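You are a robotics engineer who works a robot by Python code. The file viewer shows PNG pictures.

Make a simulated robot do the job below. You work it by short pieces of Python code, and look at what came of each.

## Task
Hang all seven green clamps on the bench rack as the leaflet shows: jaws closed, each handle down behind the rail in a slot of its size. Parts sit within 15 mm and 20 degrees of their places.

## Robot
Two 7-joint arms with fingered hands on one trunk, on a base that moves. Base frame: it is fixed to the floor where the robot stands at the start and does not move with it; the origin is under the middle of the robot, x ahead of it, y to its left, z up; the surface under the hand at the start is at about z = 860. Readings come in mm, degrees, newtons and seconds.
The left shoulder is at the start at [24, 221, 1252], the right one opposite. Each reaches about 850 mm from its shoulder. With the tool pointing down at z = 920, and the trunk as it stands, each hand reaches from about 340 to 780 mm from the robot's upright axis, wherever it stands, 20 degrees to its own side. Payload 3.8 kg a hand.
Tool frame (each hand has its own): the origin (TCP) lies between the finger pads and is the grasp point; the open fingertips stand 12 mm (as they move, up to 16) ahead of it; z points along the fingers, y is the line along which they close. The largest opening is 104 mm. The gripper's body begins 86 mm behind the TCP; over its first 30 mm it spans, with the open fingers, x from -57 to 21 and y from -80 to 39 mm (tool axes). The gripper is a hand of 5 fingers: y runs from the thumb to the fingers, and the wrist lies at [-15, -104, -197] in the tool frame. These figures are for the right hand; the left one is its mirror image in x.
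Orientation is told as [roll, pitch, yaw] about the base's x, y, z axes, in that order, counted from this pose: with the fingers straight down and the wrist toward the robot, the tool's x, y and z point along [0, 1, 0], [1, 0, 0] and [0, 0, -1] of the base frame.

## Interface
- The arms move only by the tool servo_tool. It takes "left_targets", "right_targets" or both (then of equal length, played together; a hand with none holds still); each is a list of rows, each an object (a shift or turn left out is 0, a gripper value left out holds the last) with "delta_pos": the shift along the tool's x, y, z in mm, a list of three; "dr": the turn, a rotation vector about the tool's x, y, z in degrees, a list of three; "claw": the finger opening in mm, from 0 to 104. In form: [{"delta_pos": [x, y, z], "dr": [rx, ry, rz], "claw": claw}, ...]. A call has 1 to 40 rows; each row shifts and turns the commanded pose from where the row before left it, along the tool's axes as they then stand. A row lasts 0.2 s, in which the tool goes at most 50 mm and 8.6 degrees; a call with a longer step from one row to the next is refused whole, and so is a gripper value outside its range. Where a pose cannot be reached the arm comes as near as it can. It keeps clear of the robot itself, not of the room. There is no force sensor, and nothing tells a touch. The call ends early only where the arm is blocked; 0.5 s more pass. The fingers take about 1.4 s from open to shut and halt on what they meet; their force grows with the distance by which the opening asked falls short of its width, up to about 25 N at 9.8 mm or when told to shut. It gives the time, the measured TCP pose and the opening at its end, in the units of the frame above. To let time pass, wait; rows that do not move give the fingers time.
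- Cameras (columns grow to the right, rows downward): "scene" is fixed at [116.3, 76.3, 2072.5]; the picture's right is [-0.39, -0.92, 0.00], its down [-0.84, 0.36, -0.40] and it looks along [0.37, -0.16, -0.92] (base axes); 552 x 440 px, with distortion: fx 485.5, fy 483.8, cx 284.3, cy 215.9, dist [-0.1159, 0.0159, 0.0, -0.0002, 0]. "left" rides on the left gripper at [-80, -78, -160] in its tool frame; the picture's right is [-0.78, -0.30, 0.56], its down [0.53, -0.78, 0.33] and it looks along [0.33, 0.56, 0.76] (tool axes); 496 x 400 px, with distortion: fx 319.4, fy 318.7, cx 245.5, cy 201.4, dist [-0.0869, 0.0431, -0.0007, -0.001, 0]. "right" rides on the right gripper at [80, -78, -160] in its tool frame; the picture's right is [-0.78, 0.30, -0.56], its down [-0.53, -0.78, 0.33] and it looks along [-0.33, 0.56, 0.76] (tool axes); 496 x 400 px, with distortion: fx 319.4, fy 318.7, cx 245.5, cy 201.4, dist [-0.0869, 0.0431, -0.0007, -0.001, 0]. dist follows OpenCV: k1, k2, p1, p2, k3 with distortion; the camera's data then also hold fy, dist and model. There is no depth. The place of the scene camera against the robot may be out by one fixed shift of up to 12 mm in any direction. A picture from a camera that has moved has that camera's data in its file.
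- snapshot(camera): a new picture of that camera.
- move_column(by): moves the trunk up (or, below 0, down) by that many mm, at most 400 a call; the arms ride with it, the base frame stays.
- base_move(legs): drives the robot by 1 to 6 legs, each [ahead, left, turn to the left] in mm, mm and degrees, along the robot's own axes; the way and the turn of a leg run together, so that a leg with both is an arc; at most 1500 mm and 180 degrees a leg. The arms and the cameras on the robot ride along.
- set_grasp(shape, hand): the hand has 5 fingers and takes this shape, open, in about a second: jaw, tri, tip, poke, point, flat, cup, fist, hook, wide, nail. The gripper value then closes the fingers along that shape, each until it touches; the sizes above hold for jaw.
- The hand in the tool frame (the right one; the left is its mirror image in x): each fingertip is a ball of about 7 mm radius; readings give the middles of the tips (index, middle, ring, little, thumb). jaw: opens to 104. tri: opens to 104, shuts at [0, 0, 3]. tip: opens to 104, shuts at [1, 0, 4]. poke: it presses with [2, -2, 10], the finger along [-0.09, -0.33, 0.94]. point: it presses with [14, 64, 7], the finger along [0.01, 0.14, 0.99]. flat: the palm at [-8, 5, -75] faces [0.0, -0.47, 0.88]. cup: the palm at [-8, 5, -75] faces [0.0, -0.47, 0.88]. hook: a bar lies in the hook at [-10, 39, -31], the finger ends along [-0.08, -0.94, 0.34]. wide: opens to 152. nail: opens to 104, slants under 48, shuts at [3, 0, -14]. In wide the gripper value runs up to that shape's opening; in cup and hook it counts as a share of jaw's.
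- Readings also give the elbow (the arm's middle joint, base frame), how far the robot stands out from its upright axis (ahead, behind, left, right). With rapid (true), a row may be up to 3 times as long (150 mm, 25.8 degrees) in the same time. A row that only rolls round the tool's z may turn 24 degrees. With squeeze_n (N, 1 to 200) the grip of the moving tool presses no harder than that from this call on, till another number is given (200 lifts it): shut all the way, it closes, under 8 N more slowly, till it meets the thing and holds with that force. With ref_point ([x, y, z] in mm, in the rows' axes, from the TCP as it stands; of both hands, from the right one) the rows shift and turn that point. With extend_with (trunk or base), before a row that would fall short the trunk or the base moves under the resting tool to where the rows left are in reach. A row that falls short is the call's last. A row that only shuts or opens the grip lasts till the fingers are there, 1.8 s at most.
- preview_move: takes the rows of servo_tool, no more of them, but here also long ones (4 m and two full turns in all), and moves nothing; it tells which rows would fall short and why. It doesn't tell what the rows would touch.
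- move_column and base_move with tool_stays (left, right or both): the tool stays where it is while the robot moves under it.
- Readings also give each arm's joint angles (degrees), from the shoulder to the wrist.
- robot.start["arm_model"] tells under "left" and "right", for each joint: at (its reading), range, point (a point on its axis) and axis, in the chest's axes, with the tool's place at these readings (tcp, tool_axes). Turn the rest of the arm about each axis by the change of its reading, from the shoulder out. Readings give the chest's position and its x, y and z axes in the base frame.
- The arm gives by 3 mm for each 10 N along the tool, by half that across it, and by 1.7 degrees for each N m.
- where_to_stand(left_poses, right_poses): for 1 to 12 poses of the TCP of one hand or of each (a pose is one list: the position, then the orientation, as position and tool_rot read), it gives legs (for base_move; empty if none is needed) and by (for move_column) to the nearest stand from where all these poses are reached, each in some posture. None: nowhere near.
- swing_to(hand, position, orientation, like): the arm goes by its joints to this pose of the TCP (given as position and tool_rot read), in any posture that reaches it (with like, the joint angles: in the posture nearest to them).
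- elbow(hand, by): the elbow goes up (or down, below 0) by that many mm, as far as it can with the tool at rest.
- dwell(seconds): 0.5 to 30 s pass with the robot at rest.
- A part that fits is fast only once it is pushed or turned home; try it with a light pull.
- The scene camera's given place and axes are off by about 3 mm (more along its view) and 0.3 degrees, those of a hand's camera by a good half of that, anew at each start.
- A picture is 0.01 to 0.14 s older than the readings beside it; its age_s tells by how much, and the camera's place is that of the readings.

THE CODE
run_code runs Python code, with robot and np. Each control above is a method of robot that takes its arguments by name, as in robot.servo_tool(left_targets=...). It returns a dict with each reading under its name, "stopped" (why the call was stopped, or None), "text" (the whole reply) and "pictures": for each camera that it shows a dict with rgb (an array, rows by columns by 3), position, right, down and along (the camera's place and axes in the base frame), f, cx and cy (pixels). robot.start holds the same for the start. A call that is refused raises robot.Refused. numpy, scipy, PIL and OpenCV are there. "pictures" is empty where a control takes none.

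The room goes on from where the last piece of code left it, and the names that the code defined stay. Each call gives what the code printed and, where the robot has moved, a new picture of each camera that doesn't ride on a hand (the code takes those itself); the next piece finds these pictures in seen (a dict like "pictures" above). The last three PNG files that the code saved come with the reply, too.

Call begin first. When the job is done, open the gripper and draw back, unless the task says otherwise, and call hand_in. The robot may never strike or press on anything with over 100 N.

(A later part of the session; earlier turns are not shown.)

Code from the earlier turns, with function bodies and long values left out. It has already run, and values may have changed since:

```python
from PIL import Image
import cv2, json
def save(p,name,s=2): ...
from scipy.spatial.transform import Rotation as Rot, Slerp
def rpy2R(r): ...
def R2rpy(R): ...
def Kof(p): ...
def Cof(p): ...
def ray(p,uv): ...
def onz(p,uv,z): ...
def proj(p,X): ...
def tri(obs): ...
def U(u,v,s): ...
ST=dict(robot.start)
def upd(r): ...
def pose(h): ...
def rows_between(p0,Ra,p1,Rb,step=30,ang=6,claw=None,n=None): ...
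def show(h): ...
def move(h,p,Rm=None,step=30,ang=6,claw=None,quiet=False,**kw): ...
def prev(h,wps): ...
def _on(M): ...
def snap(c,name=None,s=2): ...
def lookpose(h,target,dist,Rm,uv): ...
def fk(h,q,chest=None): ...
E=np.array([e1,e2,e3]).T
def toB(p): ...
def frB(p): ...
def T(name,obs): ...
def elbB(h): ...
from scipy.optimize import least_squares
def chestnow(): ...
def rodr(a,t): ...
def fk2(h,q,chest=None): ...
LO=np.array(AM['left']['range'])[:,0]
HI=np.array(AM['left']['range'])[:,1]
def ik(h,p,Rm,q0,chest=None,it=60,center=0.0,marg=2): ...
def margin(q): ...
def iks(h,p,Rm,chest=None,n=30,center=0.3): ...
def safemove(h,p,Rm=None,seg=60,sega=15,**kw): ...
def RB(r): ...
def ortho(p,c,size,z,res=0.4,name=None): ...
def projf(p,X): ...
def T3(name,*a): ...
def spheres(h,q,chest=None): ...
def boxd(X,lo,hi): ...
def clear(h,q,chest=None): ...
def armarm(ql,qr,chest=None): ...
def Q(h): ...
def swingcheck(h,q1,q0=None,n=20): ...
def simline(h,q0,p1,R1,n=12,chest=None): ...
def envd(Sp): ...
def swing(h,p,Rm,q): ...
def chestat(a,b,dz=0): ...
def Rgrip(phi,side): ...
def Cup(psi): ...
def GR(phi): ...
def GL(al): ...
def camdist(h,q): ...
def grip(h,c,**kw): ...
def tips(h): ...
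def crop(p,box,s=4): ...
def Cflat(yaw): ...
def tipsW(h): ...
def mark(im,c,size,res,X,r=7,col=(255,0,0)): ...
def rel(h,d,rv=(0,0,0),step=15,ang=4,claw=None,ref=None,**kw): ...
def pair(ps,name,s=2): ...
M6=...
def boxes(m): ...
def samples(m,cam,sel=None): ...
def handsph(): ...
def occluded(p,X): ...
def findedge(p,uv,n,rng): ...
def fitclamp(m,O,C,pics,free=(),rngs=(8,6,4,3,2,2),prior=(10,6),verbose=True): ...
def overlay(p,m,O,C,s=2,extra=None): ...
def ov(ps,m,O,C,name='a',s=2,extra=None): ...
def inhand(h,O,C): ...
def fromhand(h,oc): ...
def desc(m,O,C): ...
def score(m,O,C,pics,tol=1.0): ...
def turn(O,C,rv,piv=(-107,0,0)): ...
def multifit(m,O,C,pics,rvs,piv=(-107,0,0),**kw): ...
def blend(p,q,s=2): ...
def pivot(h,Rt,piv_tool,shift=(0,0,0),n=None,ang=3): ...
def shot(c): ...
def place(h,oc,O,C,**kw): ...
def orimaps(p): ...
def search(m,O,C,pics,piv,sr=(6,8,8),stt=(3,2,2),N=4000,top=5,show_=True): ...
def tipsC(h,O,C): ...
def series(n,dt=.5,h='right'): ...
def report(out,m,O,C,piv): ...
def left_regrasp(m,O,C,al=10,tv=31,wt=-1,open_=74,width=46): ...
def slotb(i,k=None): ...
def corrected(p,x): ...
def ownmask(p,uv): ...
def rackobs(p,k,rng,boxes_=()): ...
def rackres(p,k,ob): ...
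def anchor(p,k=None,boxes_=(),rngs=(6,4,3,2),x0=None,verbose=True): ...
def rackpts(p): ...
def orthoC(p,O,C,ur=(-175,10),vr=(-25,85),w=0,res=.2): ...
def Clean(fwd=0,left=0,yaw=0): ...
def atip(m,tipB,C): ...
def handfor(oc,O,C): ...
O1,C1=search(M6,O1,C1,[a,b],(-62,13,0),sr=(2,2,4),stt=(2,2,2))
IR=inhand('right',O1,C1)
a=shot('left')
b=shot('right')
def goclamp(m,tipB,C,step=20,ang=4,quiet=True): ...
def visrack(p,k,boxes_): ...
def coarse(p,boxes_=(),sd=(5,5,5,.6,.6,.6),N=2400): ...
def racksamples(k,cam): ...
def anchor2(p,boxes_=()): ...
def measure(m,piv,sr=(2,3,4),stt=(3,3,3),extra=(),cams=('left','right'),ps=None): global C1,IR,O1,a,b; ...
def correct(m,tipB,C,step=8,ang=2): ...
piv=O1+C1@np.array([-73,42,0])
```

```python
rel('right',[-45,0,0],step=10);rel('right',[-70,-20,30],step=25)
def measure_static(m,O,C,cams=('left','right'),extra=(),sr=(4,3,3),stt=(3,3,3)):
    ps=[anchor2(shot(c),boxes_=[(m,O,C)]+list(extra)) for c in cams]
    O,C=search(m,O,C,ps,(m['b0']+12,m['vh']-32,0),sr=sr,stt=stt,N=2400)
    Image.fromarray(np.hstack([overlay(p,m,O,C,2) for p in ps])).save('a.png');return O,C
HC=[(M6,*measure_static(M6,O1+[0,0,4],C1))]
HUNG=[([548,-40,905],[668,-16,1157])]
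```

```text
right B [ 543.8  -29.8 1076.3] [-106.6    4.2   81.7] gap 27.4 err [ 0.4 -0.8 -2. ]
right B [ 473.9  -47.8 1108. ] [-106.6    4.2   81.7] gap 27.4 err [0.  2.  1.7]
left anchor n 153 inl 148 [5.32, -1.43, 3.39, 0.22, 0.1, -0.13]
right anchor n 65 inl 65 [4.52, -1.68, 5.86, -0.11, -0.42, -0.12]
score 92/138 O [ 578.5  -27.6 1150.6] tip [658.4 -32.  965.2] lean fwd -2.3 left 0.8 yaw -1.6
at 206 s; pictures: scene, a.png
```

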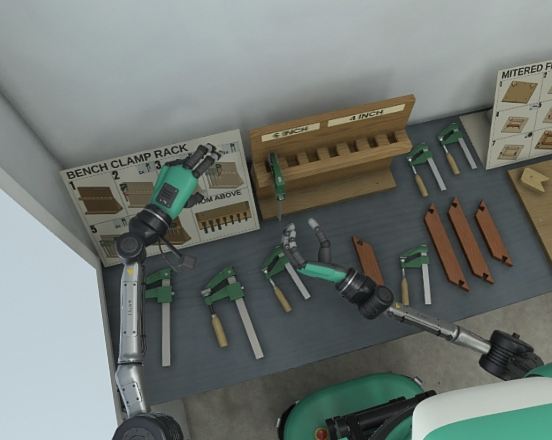

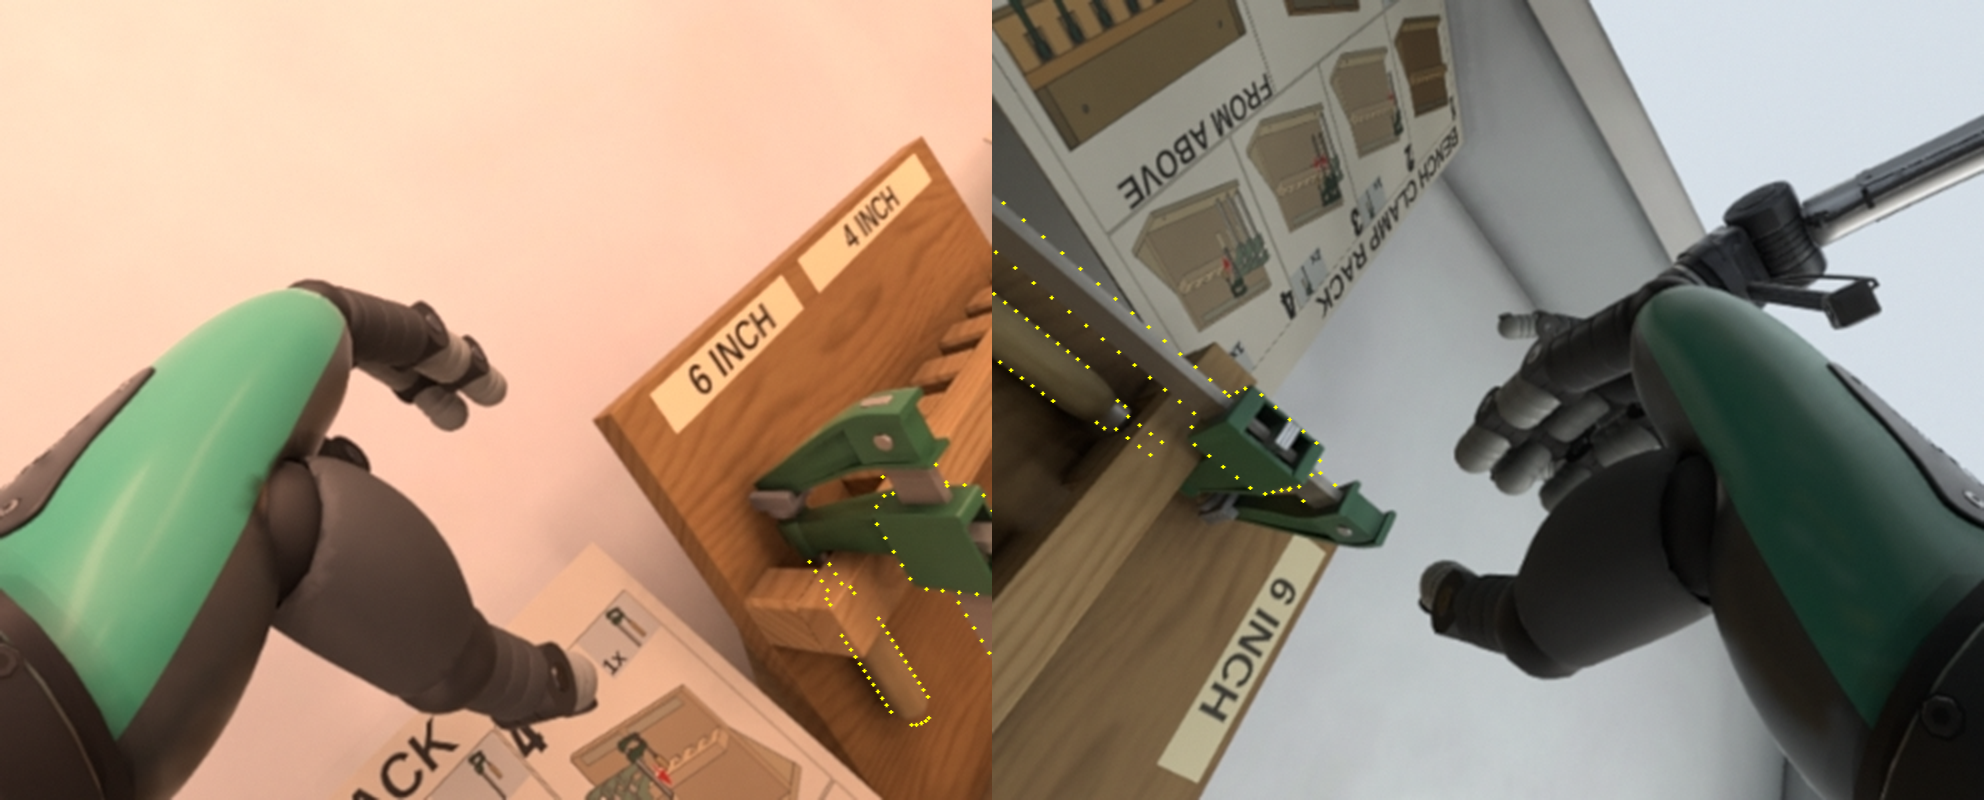

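```python
PARK=(frB([440,-330,1150]),Cup(10)@GR(15))
safemove('right',*PARK,seg=110,sega=20)
r=upd(robot.elbow(hand='left',by=-90));show('left');print(elbB('left'))
def pickpose(m,Ob,yaw):
    C=Cflat(yaw);O=frB([Ob[0],Ob[1],869])
    if m is M6: return O+C@np.array([-46,38.5,3.5]),C@GL(12)
    return O+C@np.array([-38,27,2.5]),C@GL(12)
for Ob,yaw in(((508,135),6),((545,293),-9)):
    pg,Rg=pickpose(M6,Ob,yaw);print(toB(pg))
    qa=simline('left',Q('left'),frB([500,110,1080]),RB([0,-30,-10]));qa=simline('left',qa,pg+[0,0,60],Rg);qa=simline('left',qa,pg,Rg)
```

```text
right [ 388.  -389.  1152.3] [-75.5   0.2  91.8] gap 27.4 q [  76.2   86.5  -80.   130.4  111.5   -8.3 -108.2] elb [ -77.3 -669.6 1247. ] t 210.3
   err [-1.1 -0.3  2.3] 0.5
left [ 604.4   29.  1204.5] [ -0.1 -49.9 -53.2] gap 83.0 q [ 53.3  50.  -25.3  74.7 -60.3  47.3 123.3] elb [ 176.9  253.7 1146.1] t 212.0
[ 139.4  276.1 1146.1]
[458.2 168.5 872.5]
left line: q [  17.    13.7   10.8  119.8 -151.9   69.8  170. ] err 0.1 margin 2 clear (55, 'lwall') elbow [ 67.7 134.8 983.8]
left line: q [  14.2    7.4   22.8  106.9 -162.    82.5  170. ] err 75.1 margin 2 clear (32, 'table') elbow [ 53.7 108.8 973.2]
left line: q [  10.2    6.5   21.5  101.1 -162.    72.6  170. ] err 68.6 margin 2 clear (-28, 'table') elbow [ 34.7 103.7 967.3]
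[505.6 338.2 872.5]
left line: q [  17.    13.7   10.8  119.8 -151.9   69.8  170. ] err 0.1 margin 2 clear (55, 'lwall') elbow [ 67.7 134.8 983.8]
left line: q [  30.9   30.1   16.    73.8 -149.3   75.   160.3] err 0.0 margin 2 clear (41, 'table') elbow [ 111.9  213.7 1044.6]
left line: q [  28.6   28.    15.9   67.6 -149.2   66.7  157. ] err 0.0 margin 12 clear (-20, 'table') elbow [ 106.   204.5 1034.2]
at 212 s; pictures: scene
```

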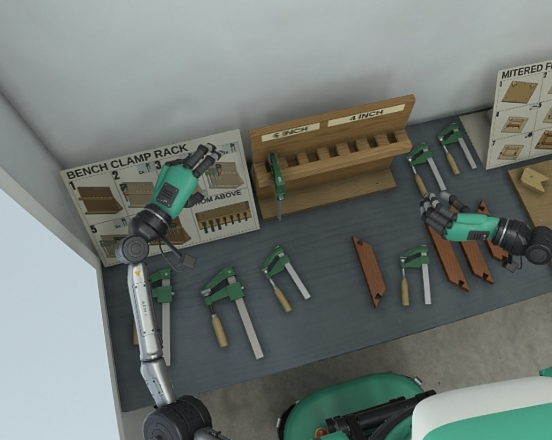

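```python
def ikelb(h,p,Rm,q0,chest=None,elbz=None,elbb=None):
    "IK with the elbow near a height or a b value"
    def f(q):
        pp,RR,pts,ax=fk2(h,q,chest);eb=toB(pts[3])
        return np.r_[pp-p,300*Rot.from_matrix(Rm@RR.T).as_rotvec(),.05*((eb[2]-elbz) if elbz else (eb[1]-elbb))]
    q=least_squares(f,np.clip(q0,LO+3,HI-3),bounds=(LO+2,HI-2)).x;return ik(h,p,Rm,q,chest)
pB,RBg=pickpose(M6,(508,135),6);pA,RAg=pickpose(M6,(545,293),-9)
pi_=frB([490,150,1080]);Ri=RB([0,-15,10])
for eb in(200,250,280):
    q,e,pts=ikelb('left',pi_,Ri,[30,40,-20,110,15,-70,30],elbb=eb);print(q,round(e,1),toB(pts[3]),round(camdist('left',q)));swingcheck('left',q)
    qa=simline('left',q,pB+[0,0,60],RBg);qa=simline('left',qa,pB,RBg)
    qa=simline('left',q,pA+[0,0,60],RAg);qa=simline('left',qa,pA,RAg)
```

```text
[ 26.   28.7  -0.8 116.9  17.1 -87.3  19.8] 0.0 [  97.9  200.  1026.4] 106
{'table': 116, 'wall': 147, 'lwall': 104, 'rack': 98, 'hung0': 121} arm-arm 300 tcp box [ 490.   103.5 1080. ] [ 631.5  197.6 1317.1]
left line: q [ 14.9  26.2  -1.2 108.1  13.1 -84.3  24.7] err 0.0 margin 27 clear (41, 'table') elbow [  53.9  188.6 1000.2]
left line: q [ 10.7  24.7  -2.5 102.8  10.5 -74.9  25.3] err 0.0 margin 31 clear (-20, 'table') elbow [ 35.9 181.  991.2]
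left line: q [ 29.   38.    7.2  73.8  39.4 -70.8 -13.5] err 0.0 margin 29 clear (41, 'table') elbow [  96.5  242.9 1058.9]
left line: q [ 26.9  35.3   6.5  67.6  39.1 -62.9 -16.9] err 0.0 margin 45 clear (-20, 'table') elbow [  93.1  231.8 1046.8]
[ 27.2  41.4  -7.9 116.9  24.7 -83.2  30.6] 0.0 [  87.9  250.  1060.4] 106
{'table': 149, 'lwall': 104, 'rack': 98, 'hung0': 121} arm-arm 300 tcp box [ 490.   108.3 1080. ] [ 627.3  194.2 1310. ]
left line: q [ 16.4  38.9 -10.  108.1  21.3 -80.9  35.7] err 0.0 margin 27 clear (41, 'table') elbow [  52.2  239.3 1033.1]
left line: q [ 12.6  36.9 -12.1 102.8  17.5 -72.2  36.5] err 0.0 margin 35 clear (-20, 'table') elbow [  38.4  230.5 1021.5]
left line: q [ 28.6  47.   -3.6  73.8  48.8 -65.2  -7.3] err 0.0 margin 29 clear (41, 'table') elbow [  83.4  272.4 1082.7]
left line: q [ 26.8  43.6  -4.9  67.6  48.1 -57.8 -10.7] err 0.0 margin 50 clear (-20, 'table') elbow [  83.1  259.8 1067.7]
[ 29.7  50.3 -14.4 116.9  29.6 -79.4  38. ] 0.0 [  82.   280.  1091.9] 106
{'lwall': 100, 'rack': 98, 'hung0': 121} arm-arm 300 tcp box [ 490.   110.9 1080. ] [ 623.7  189.5 1307.2]
left line: q [ 19.4  47.8 -17.8 108.1  26.8 -77.6  43.4] err 0.0 margin 27 clear (41, 'table') elbow [  54.6  270.1 1063.9]
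left line: q [ 15.8  45.3 -20.4 102.8  22.1 -69.5  44.4] err 0.0 margin 36 clear (-20, 'table') elbow [  44.5  260.5 1049.5]
left line: q [ 30.   53.4 -12.6  73.8  55.4 -60.6  -3.3] err 0.0 margin 29 clear (41, 'table') elbow [  77.2  290.6 1104.1]
left line: q [ 28.2  49.5 -14.2  67.6  54.4 -53.6  -6.7] err 0.0 margin 55 clear (-20, 'table') elbow [  79.2  277.4 1086.4]
at 212 s; pictures: none, as the robot has not moved
```

```python
q,e,pts=ikelb('left',pi_,Ri,[30,40,-20,110,15,-70,30],elbb=240)
grip('left',72)
swing('left',pi_,Ri,q);print(elbB('left'))
l_hi=shot('left')
safemove('left',pB+[0,0,50],RBg,seg=70);print(elbB('left'))
l_lo=shot('left')
def fitflat(m,Ob,yaw,ps,z=869.5):
    O,C=search(m,frB([Ob[0],Ob[1],z]),Cflat(yaw),ps,(-60,20,0),sr=(.5,.3,3),stt=(5,5,1),N=2400);Cb=E.T@C
    print('flat',toB(O),'yaw',round(np.degrees(np.arctan2(Cb[1,0],Cb[0,0])),1));return O,C
def showgrip(p,O,C,h='left',w=5,name='o'):
    ur=(-120,25);vr=(-30,100);im=orthoC(p,O,C,ur,vr,w=w)
    for x in((tipsW(h)-O)@C)[[0,1,4]]: cv2.circle(im,(int((vr[1]-x[1])/.2),int((ur[1]-x[0])/.2)),35,(255,0,0),1)
    return im
Oc,Cc=fitflat(M6,(508,135),6,[l_lo]);tipsC('left',Oc,Cc)
Image.fromarray(np.hstack([overlay(l_lo,M6,Oc,Cc)[:725],showgrip(l_lo,Oc,Cc)])).save('a.png')
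```

```text
left [ 505.    80.  1080.7] [ -0.2 -15.    2.1] gap 73.3 q [ 31.3  54.5 -18.1 116.8  31.7 -76.9  41.5] elb [ 122.1  279.4 1108.6] t 216.9
[  81.5  293.8 1108.6]
left [477.4 102.3 919.5] [ 0.2 -0.3  9.6] gap 73.3 q [ 20.2  50.9 -22.2 107.1  27.6 -73.9  46.6] elb [  93.1  269.7 1076. ] t 219.6
   err [ 0.   0.1 -3. ] 0.5
[  54.2  280.1 1076. ]
score 34/43 O [503.2 133.9 866.2] tip [307.2 182.4 870.1] lean fwd 82.8 left 7.1 yaw 97.1
flat [503.2 133.9 866.2] yaw 7.1
left tips in clamp [[3.2, 41.1, 48.6], [-0.1, 56.6, 49.5], [-85.4, 32.7, 48.4]]
at 220 s; pictures: scene, a.png
```

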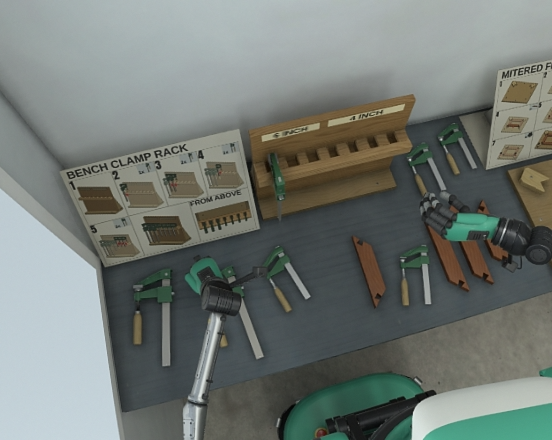

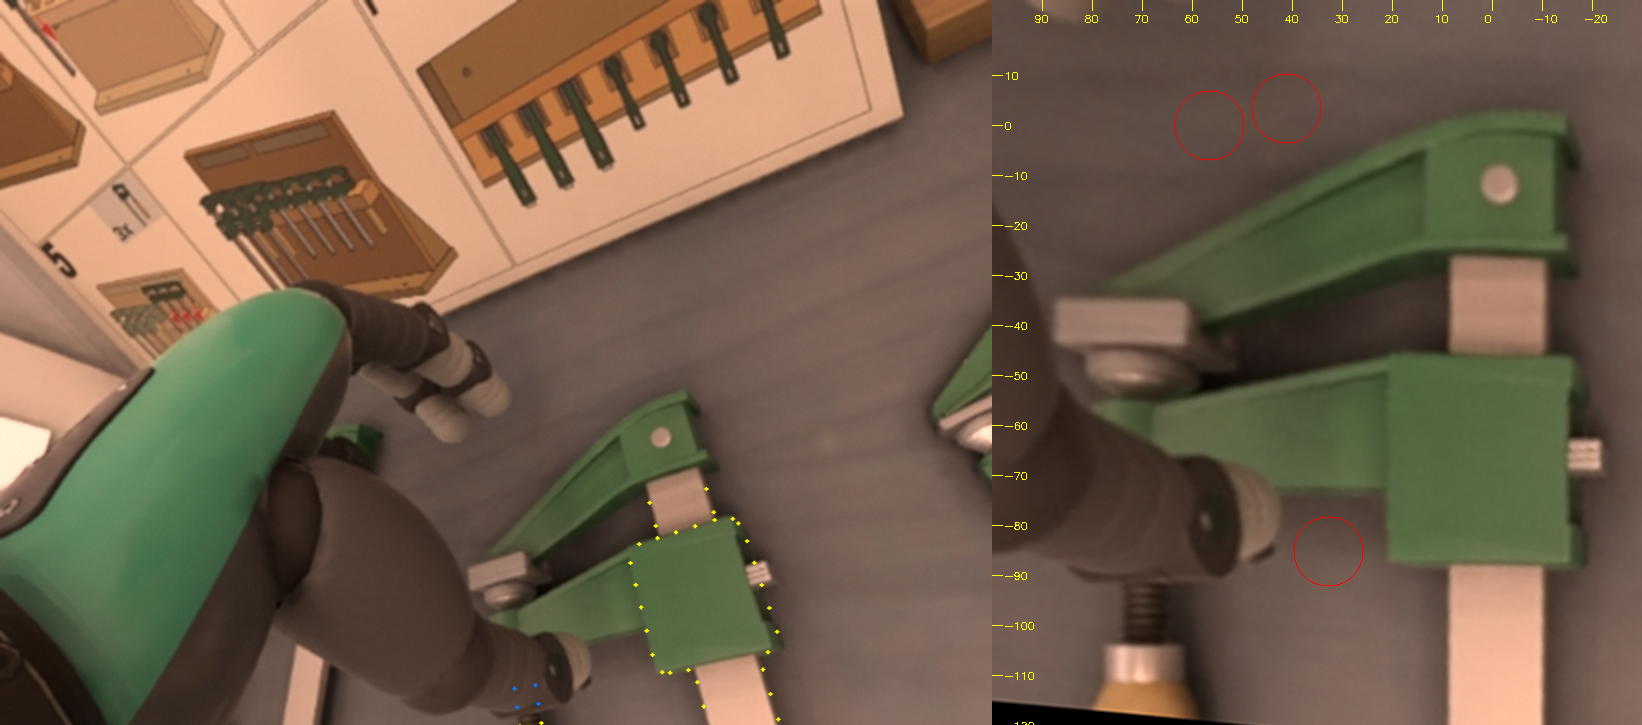

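```python
def pickdown(O,C,thumb_uv,dz,lift=16):
    th_=((tipsW('left')-O)@C)[4];d=toB(C@np.array([thumb_uv[0]-th_[0],thumb_uv[1]-th_[1],0]))
    rel('left',[d[0],d[1],-(dz-18)]);rel('left',[0,0,-18],step=6);p1=shot('left')
    grip('left',0,squeeze_n=7);tips('left');grip('left',0,squeeze_n=200);tips('left');p2=shot('left')
    rel('left',[0,0,lift],step=4);p3=shot('left');tips('left')
    Image.fromarray(np.hstack([crop(p,(150,110,430,400),2) for p in(p1,p2,p3)])).save('a.png')
pickdown(Oc,Cc,(-87,32.5),48)
```

```text
left B [454.4 167.8 891.5] [0.2 0.1 9.7] gap 73.3 err [-2.2 -0.4  2. ]
left B [455.4 169.  872.6] [0.2 0.  9.7] gap 73.3 err [ 1.   1.2 -0.9]
left tri 54.7 [[-7.8, 32.7, 3.7], [8.8, 28.8, 3.8], [24.6, -7.2, -55.5], [36.2, -8.3, -62.3], [-0.1, -38.7, 3.3]]
left tri 47.4 [[-8.7, 32.3, 3.6], [9.1, 28.0, 4.1], [26.0, -7.4, -61.5], [36.0, -6.9, -67.9], [0.0, -36.5, 3.1]]
left B [457.1 168.3 888.1] [ 0.2 -0.3  9.8] gap 45.4 err [ 1.7 -0.9  0. ]
left tri 45.4 [[-8.9, 31.2, 4.1], [8.2, 26.9, 4.0], [25.3, -5.6, -64.8], [36.9, -5.5, -70.5], [0.0, -36.5, 3.1]]
at 225 s; pictures: scene, a.png
```

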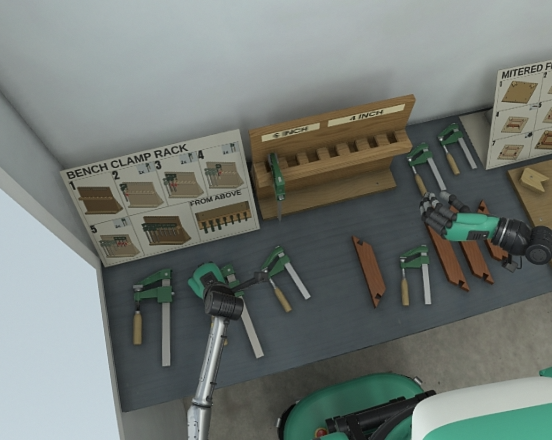

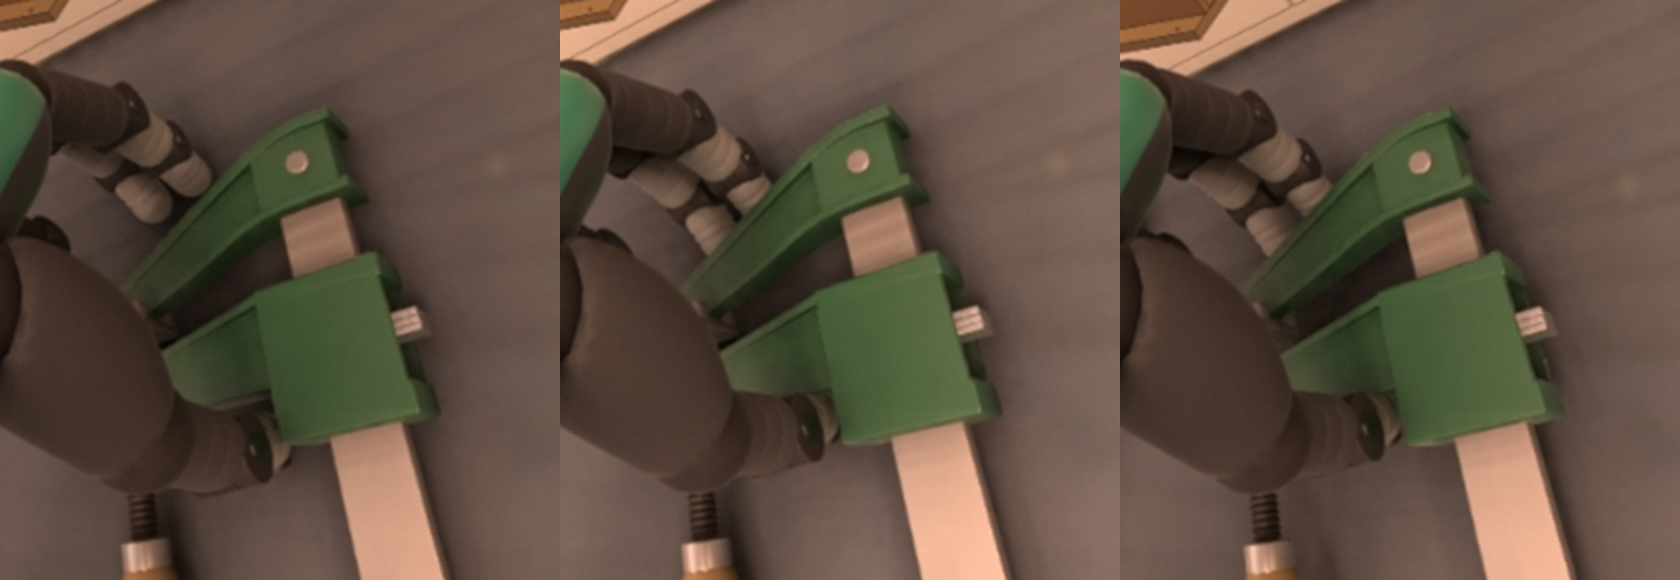

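```python
def to_handover(m,Oh,Ch,mid_z=1100,go=True):
    G=GL(12);pc=np.array([-46,38.5,1]) if m is M6 else np.array([-38,27,1])
    plh=Oh+Ch@pc;Rlh=Ch@G;p0,Ra=pose('left');p1=p0+frB([-5,0,70])
    Rmid=Ra@Rot.from_rotvec(Rot.from_matrix(Ra.T@Rlh).as_rotvec()*.45).as_matrix();pm=toB(p1*.4+plh*.6);pmid=frB([min(pm[0],465),pm[1],mid_z])
    qa=simline('left',Q('left'),p1,Ra);qb=simline('left',qa,pmid,Rmid);qc=simline('left',qb,plh,Rlh)
    ok=max(toB(fk2('left',q)[2][3])[1] for q in(qa,qb,qc))<320 and min(margin(q) for q in(qa,qb,qc))>6
    print('ok',ok,'armarm',round(armarm(qc,Q('right'))))
    if go and ok:
        move('left',p1,Ra,step=12,quiet=True)
        if safemove('left',pmid,Rmid,seg=110,sega=25,step=22,ang=5): safemove('left',plh,Rlh,seg=110,sega=30,step=22,ang=5)
        print(elbB('left'));tips('left')
    return (-G.T@pc,G.T)
Ch=Cup(22);Oh=frB([445,-75,1190])
qa=simline('right',Q('right'),Oh+Ch@np.array([-67,-70,-70]),Ch@GR(5));qa=simline('right',qa,Oh+Ch@np.array([-67,-65,0]),Ch@GR(5));qa=simline('right',qa,Oh+Ch@np.array([-67,10,0]),Ch@GR(5))
IL=to_handover(M6,Oh,Ch)
```

```text
right line: q [ 46.6  59.7 -60.7 131.2  33.7 -10.5 -54.8] err 0.0 margin 11 clear (151, 'table') elbow [ 100. -621. 1139.]
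right line: q [ 40.3  44.  -57.7 131.7  22.6 -23.9 -53.7] err 0.0 margin 12 clear (148, 'table') elbow [ 122.9 -566.8 1080.6]
right line: q [ 52.1  36.3 -63.8 115.7  30.3 -19.1 -57.2] err 0.1 margin 14 clear (89, 'hung0') elbow [ 170.9 -533.  1097.8]
left line: q [ 21.7  52.7 -19.7 111.4  30.6 -79.2  46.4] err 0.1 margin 33 clear (0, 'table') elbow [  56.   286.3 1085.1]
left line: q [  7.7  52.3  -5.3 126.5  42.4 -38.2  39.4] err 0.0 margin 17 clear (61, 'hung0') elbow [  14.4  289.3 1073.3]
left line: q [ 43.6  50.8 -58.6  89.3  33.7  52.   49.1] err 0.1 margin 19 clear (19, 'hung0') elbow [ 114.7  270.8 1106.9]
ok True armarm 217
left [ 469.2   35.6 1031.2] [-14.7 -15.8  -0.9] gap 44.8 q [ 11.3  55.7  -9.  123.1  36.5 -59.7  46.4] elb [  66.   291.3 1090.5] t 228.1
   err [1.6 1.8 2.8] 0.4
left [ 463.2  -36.2 1098.4] [-27.9 -33.5  -8.5] gap 44.3 q [  7.5  51.9  -5.7 126.4  41.7 -38.   39.5] elb [  53.1  282.1 1074.1] t 229.6
   err [-1.6 -1.9 -1.6] 0.2
left [ 466.8 -126.1 1145.2] [-90.5 -78.4  14.4] gap 43.7 q [ 42.   49.8 -56.1  88.7  31.2  52.   50.4] elb [ 149.1  247.7 1104.7] t 234.1
   err [-0.3  0.6  1.2] 0.4
[ 112.7  266.2 1104.7]
left tri 43.7 [[-8.7, 29.1, 3.7], [9.1, 25.8, 3.9], [25.3, -5.6, -64.8], [36.9, -5.5, -70.5], [0.6, -37.6, 3.5]]
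at 234 s; pictures: scene
```

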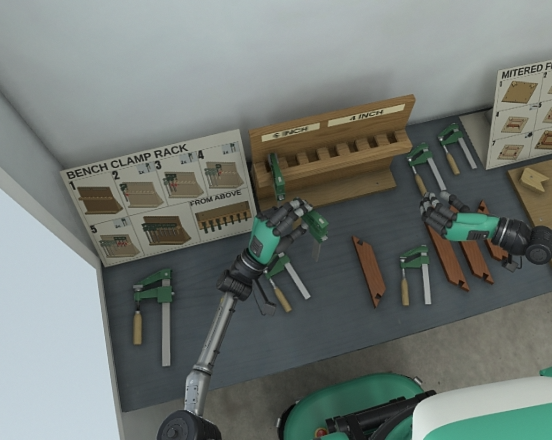

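```python
def right_approach(m,Oh,Ch,u,phi,gap):
    global O1,C1,a,b
    grip('right',gap)
    safemove('right',Oh+Ch@np.array([u,-72,-70]),Ch@GR(phi),seg=110,sega=20)
    move('right',Oh+Ch@np.array([u,-62,0]),Ch@GR(phi),step=20)
    a=shot('left');b=shot('right');O1,C1=fromhand('left',IL)
    O1,C1=search(m,O1,C1,[a,b],(-50,35,0),sr=(4,3,3),stt=(3,3,3));tipsC('left',O1,C1)
    o,c=search(m,O1,C1,[b],(-50,35,0),sr=(1,1,1),stt=(1.5,1.5,1.5))
    ov([a,b],m,O1,C1)
right_approach(M6,Oh,Ch,-67,5,36)
```

```text
right [ 375.7 -222.5 1122.8] [-84.8   0.  104. ] gap 33.0 q [ 45.7  60.1 -60.3 131.7  32.8 -10.5 -54.2] elb [   8.3 -629.2 1140.5] t 237.1
   err [-1.2 -0.3 -0.2] 0.2
right [ 369.2 -152.1 1122. ] [-85.2   0.4 103.8] gap 33.0 q [ 39.9  43.2 -57.4 131.   23.2 -24.1 -55.2] elb [  40.2 -577.9 1078.7] t 238.3
   err [-0.6 -0.3 -1. ] 0.5
score 94/131 O [ 444.   -76.7 1186.1] tip [507.1 -50.7 996.1] lean fwd 1.0 left 0.9 yaw 23.5
left tips in clamp [[-10.0, 38.1, -1.5], [-15.7, 54.0, -2.5], [-77.5, 33.0, 0.1]]
score 66/92 O [ 448.8  -72.4 1190.5] tip [508.5 -49.8 999. ] lean fwd 2.0 left 1.8 yaw 23.5
at 238 s; pictures: scene, a.png
```

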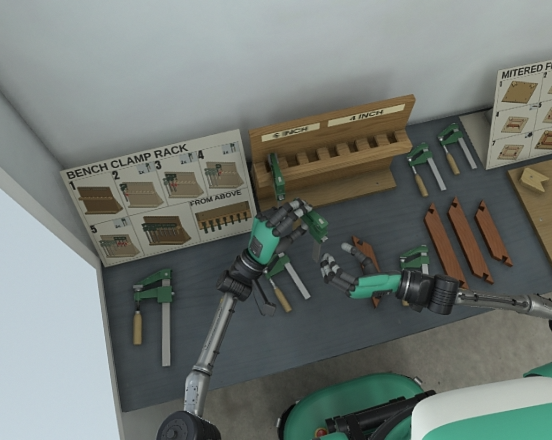

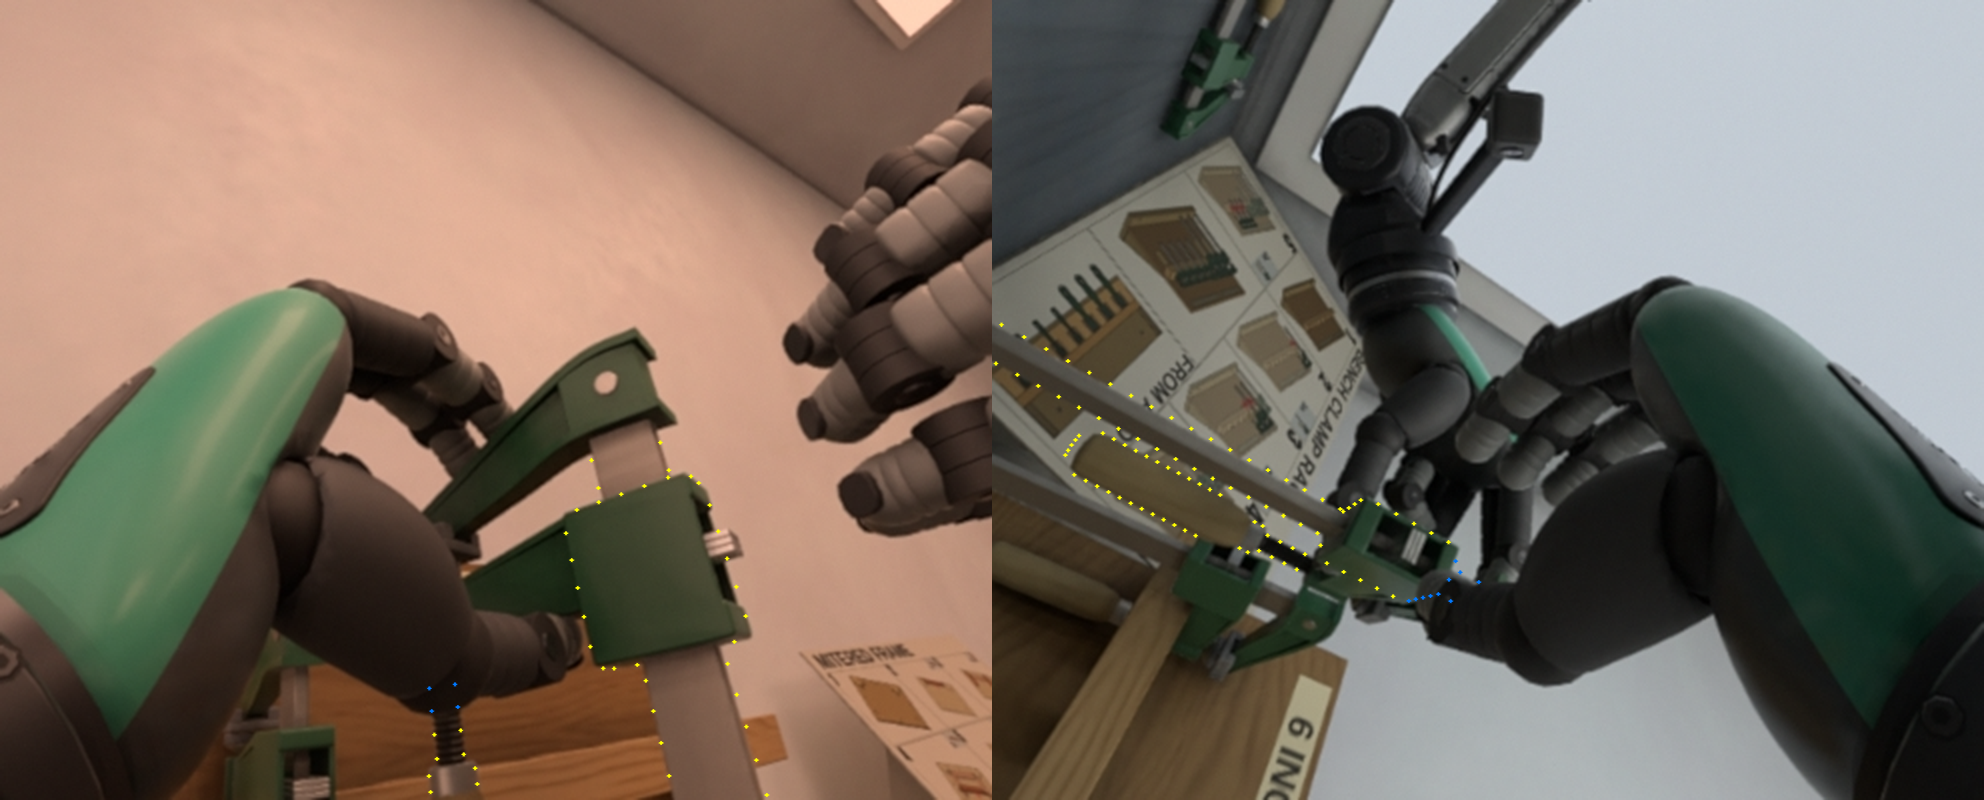

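```python
def right_in(m,u,v,phi,w=0):
    global O1,C1,a,b
    move('right',O1+C1@np.array([u,v-32,w]),C1@GR(phi),step=15,quiet=True)
    move('right',O1+C1@np.array([u,v,w]),C1@GR(phi),step=8,quiet=True)
    a=shot('left');b=shot('right')
    O1,C1=search(m,O1,C1,[a,b],(u,v,0),sr=(1.5,1.5,1.5),stt=(2,2,2));print(((tipsW('right')-O1)@C1).round(1).tolist())
    o,c=search(m,O1,C1,[b],(u,v,0),sr=(.7,.7,.7),stt=(1.5,1.5,1.5));tipsC('right',o,c)
    ov([a,b],m,O1,C1)
right_in(M6,-65.5,10.5,4)
```

```text
score 73/108 O [ 439.3  -77.9 1185.8] tip [508.9 -45.7 999. ] lean fwd -1.1 left -0.8 yaw 24.2
[[-73.9, 15.3, 23.9], [-56.7, 17.0, 24.0], [-40.8, 15.0, 25.6], [-25.1, 3.7, 26.2], [-67.6, 13.8, -27.7]]
score 65/87 O [ 444.2  -71.9 1187.1] tip [510.3 -44.5 998.3] lean fwd 0.1 left 0.3 yaw 23.2
right tips in clamp [[-74.6, 10.0, 21.2], [-57.3, 11.3, 21.2], [-68.8, 9.3, -30.5]]
at 241 s; pictures: scene, a.png
```

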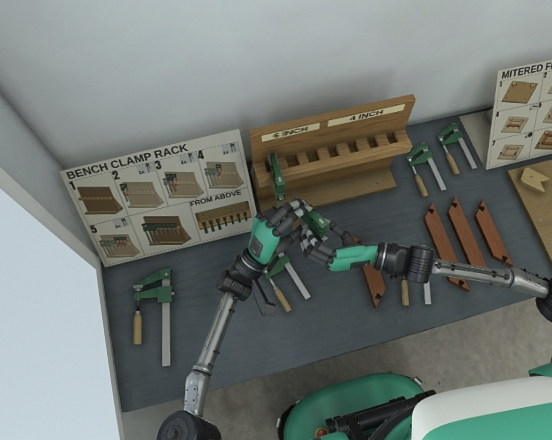

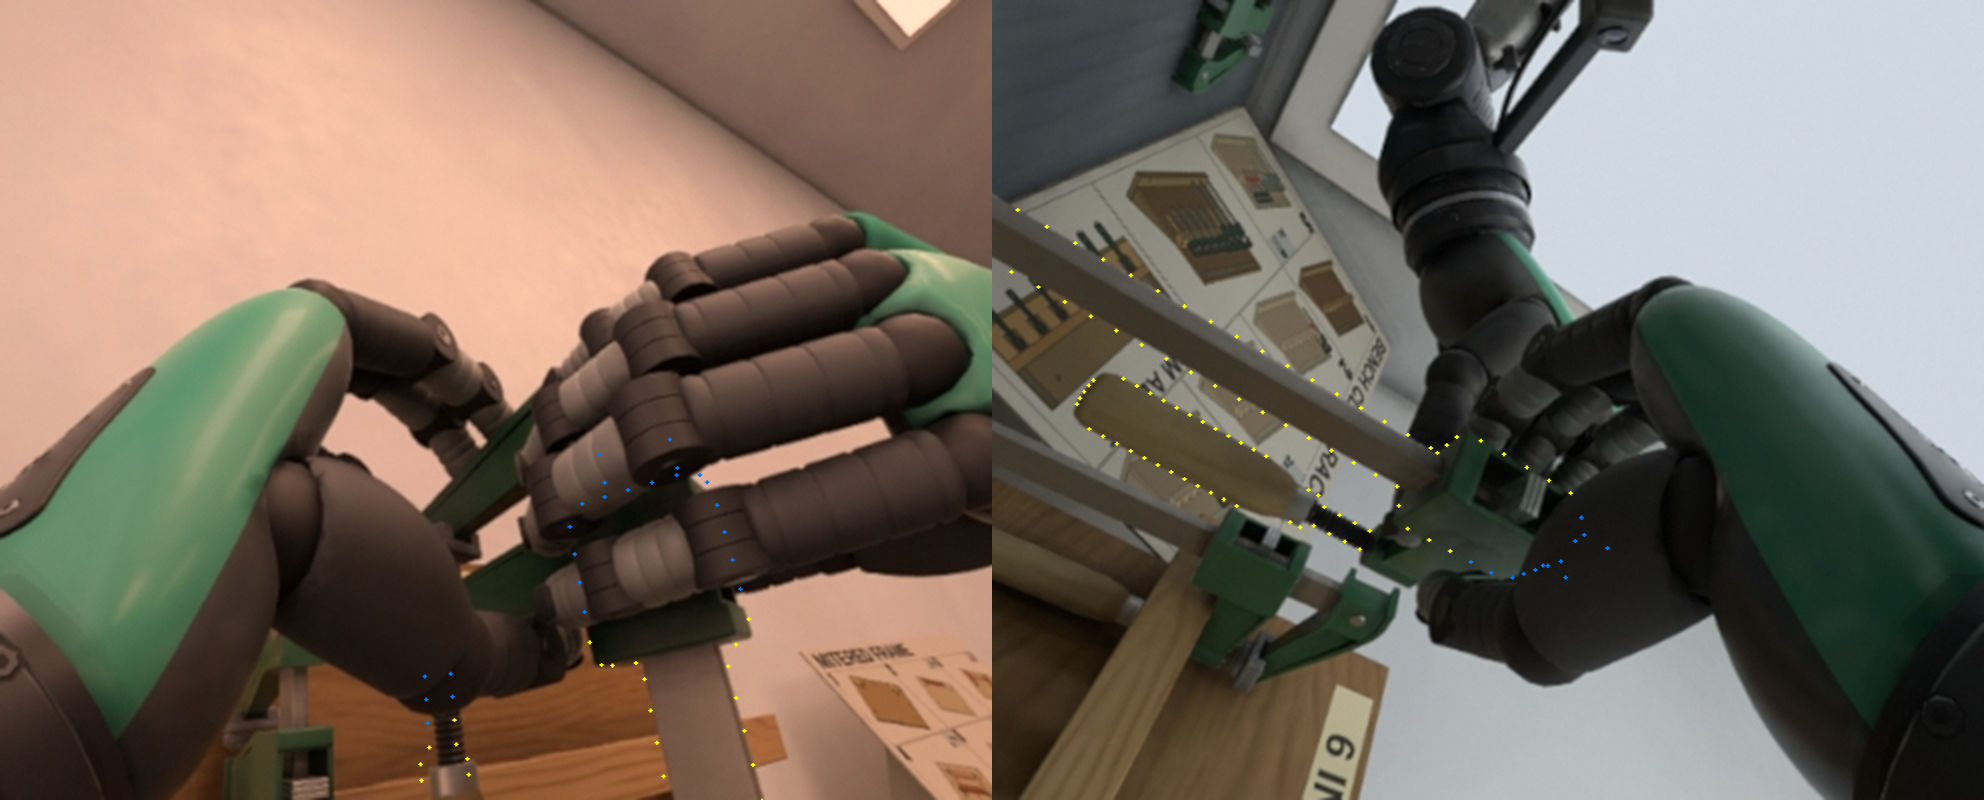

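```python
def take_over(m,piv,shift,lopen=(62,80),lshift=(-1,4,0)):
    global O1,C1,a,b,IR
    rel('right',toB(C1@np.array(shift,float)))
    grip('right',0,squeeze_n=200);tips('right');upd(robot.dwell(seconds=.5))
    b=shot('right');a=shot('left');O1,C1=search(m,O1,C1,[a,b],piv,sr=(2,2,2),stt=(2,2,2))
    grip('left',lopen[0]);upd(robot.dwell(seconds=.5))
    rel('left',toB(C1@np.array(lshift,float)),claw=lopen[1])
    o1=series(3,1.2);o,c=report(o1,m,O1,C1,piv)
    a=shot('left');b=shot('right');O1,C1=search(m,o,c,[a,b],piv,sr=(2,2,3),stt=(2,2,2));tipsC('left',O1,C1);print(((tipsW('right')-O1)@C1).round(1).tolist())
    IR=inhand('right',O1,C1);ov([a,b],m,O1,C1)
take_over(M6,(-65,13,0),(1.5,0,2.5))
```

```text
right B [ 451.9  -70.6 1120.2] [-84.4   0.5 105.3] gap 33.0 err [ 1.2  0.8 -0.2]
right jaw 14.0 [[6.8, 9.9, 4.2], [-10.7, 11.4, 4.3], [-27.0, 5.9, 0.9], [-42.3, 8.7, -11.7], [-0.1, -18.9, 3.3]]
score 70/105 O [ 440.6  -78.3 1186. ] tip [508.7 -46.2 998.7] lean fwd -0.7 left -0.7 yaw 24.5
left B [ 485.1  -56.7 1145.3] [-90.6 -78.3  14.5] gap 81.8 err [1.3 0.2 2.2]
246.9 [  2.9  11.2   5.  -11.6   9.9   4.5  -0.6 -17.7   2.6] score 70/90 O [ 450.4  -78.8 1184.1] tip [503.1 -33.1 994.7] lean fwd 4.5 left -6.2 yaw 20.5
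248.1 [  4.5  10.3   5.  -10.8   9.7   4.8  -0.6 -17.7   2.6] score 66/88 O [ 449.   -78.6 1183.3] tip [503.6 -36.2 993.6] lean fwd 3.9 left -5.1 yaw 20.8
249.3 [  4.5  10.3   5.   -9.8  10.7   4.1  -0.6 -17.7   3.8] score 69/87 O [ 446.9  -79.5 1182.9] tip [504.  -39.5 993.4] lean fwd 3.1 left -4.2 yaw 21.2
score 74/107 O [ 447.3  -81.6 1186.8] tip [498.9 -44.5 995.1] lean fwd 4.6 left -2.9 yaw 22.4
left tips in clamp [[8.7, 45.4, 5.3], [6.2, 62.0, 5.0], [-86.9, 39.8, -0.7]]
[[-71.8, 16.0, 12.9], [-57.5, 15.7, 14.5], [-38.7, 12.1, 7.5], [-23.7, 1.0, 13.0], [-64.2, 15.5, -14.6]]
at 249 s; pictures: scene, a.png
```

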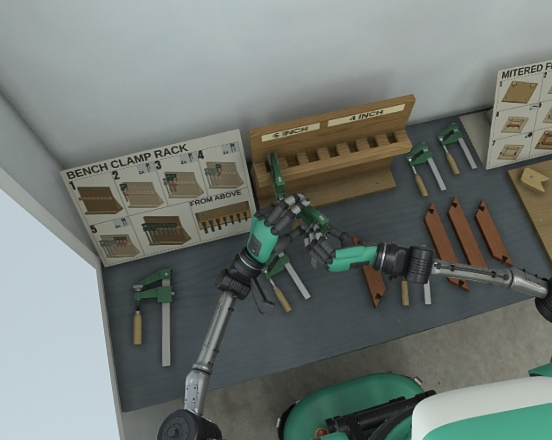

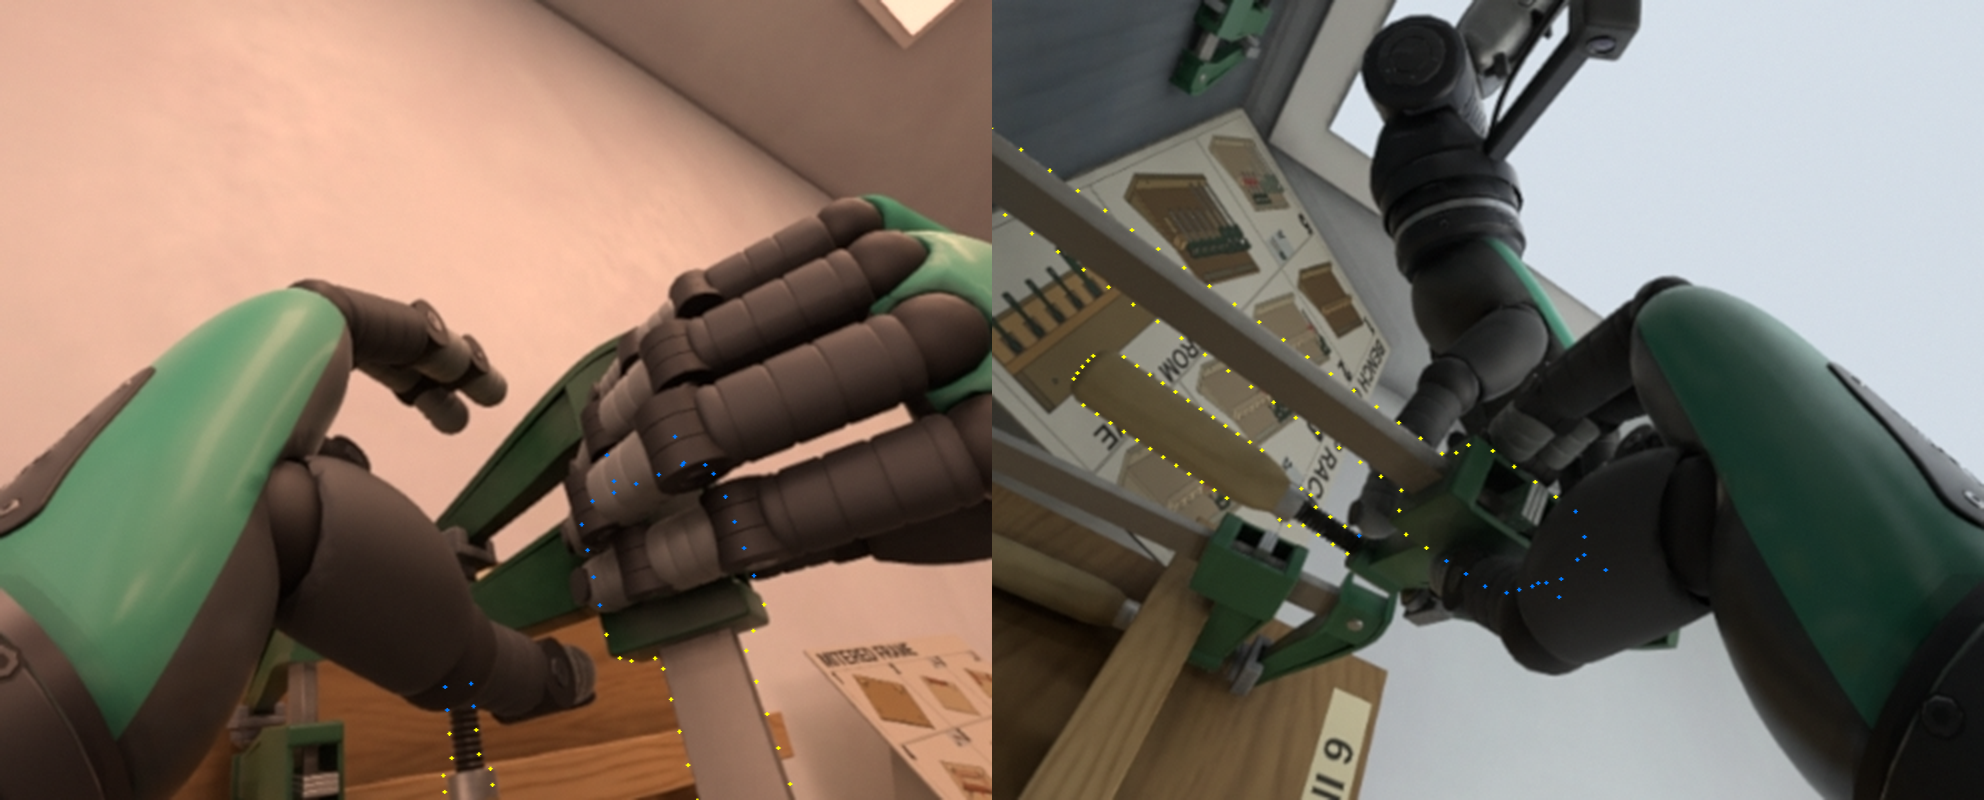

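```python
o1=series(2,1.5);o,c=report(o1,M6,O1,C1,(-65,13,0));tipsC('right',o,c)
def left_view(slot,dist=340,rr=(0,-50,-45),uv=(380,245)):
    rel('left',toB(C1@np.array([0,0,70])),step=20)
    Rv=RB(rr);pv=lookpose('left',frB([645,slotb(slot),1120]),dist,Rv,uv);print(toB(pv))
    p0,Ra=pose('left');pm=frB([toB(p0)[0]+20,max(toB(pv)[1],toB(p0)[1]),toB(pv)[2]+5]);Rm_=Ra@Rot.from_rotvec(Rot.from_matrix(Ra.T@Rv).as_rotvec()*.4).as_matrix()
    qa=simline('left',Q('left'),pm,Rm_);qb=simline('left',qa,pv,Rv)
    if min(clear('left',qa)[0],clear('left',qb)[0])>15 and np.linalg.norm(fk2('left',qb)[0]-pv)<3:
        safemove('left',pm,Rm_,seg=90,sega=20) and safemove('left',pv,Rv,seg=70,sega=20)
    else: print('not moved')
    print(elbB('left'))
if abs(((tipsW('right')-o)@c)[4][0]+64)<8: left_view(2)
a=shot('left');b=shot('right');pair([a,b],'a');tips('right')
```

```text
250.8 [  4.5  10.3   5.   -9.8  10.7   4.1  -0.6 -17.7   3.8] score 63/86 O [ 445.7  -81.2 1184.7] tip [504.2 -39.8 996. ] lean fwd 2.7 left -4.6 yaw 21.4
252.3 [  2.7   9.5   4.6 -10.9   9.6   4.2  -0.6 -17.7   3.8] score 66/87 O [ 447.   -79.6 1183. ] tip [505.2 -37.8 994.3] lean fwd 2.8 left -4.7 yaw 21.2
right tips in clamp [[-66.8, 12.0, 9.6], [-53.3, 12.7, 11.1], [-60.6, 12.6, -17.1]]
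left B [ 457.8    8.8 1149.8] [-90.4 -78.3  14.4] gap 81.1 err [-0.8  0.8 -0.7]
[ 584.7   60.9 1205.4]
left line: q [ 48.1  75.2 -52.6  98.6  26.1  41.7  67.1] err 0.0 margin 45 clear (45, 'lwall') elbow [  51.1  335.5 1196.4]
left line: q [ 83.7  63.8 -77.8  84.3 -18.8  26.1 104.5] err 0.0 margin 46 clear (46, 'lwall') elbow [ 122.8  308.8 1233.9]
left [ 480.4   -7.6 1210.1] [-29.8 -71.3 -37.1] gap 81.1 q [ 47.   75.3 -51.7  99.3  27.   41.2  66.3] elb [  97.7  324.  1196.3] t 255.5
   err [-1.2 -0.6 -0.3] 0.4
left [ 586.2  -23.5 1205.9] [ -0.2 -49.7 -52.9] gap 81.1 q [ 83.5  64.  -77.5  85.  -19.9  25.7 105.7] elb [ 166.8  287.1 1236.2] t 257.8
   err [-1.3 -1.4  0.5] 0.3
[ 124.7  307.7 1236.2]
right jaw 7.0 [[8.6, 9.1, 5.2], [-11.4, 8.8, 3.5], [-28.2, 1.2, 0.0], [-43.1, 5.4, -11.9], [-0.9, -18.9, 2.7]]
at 258 s; pictures: scene, a.png
```

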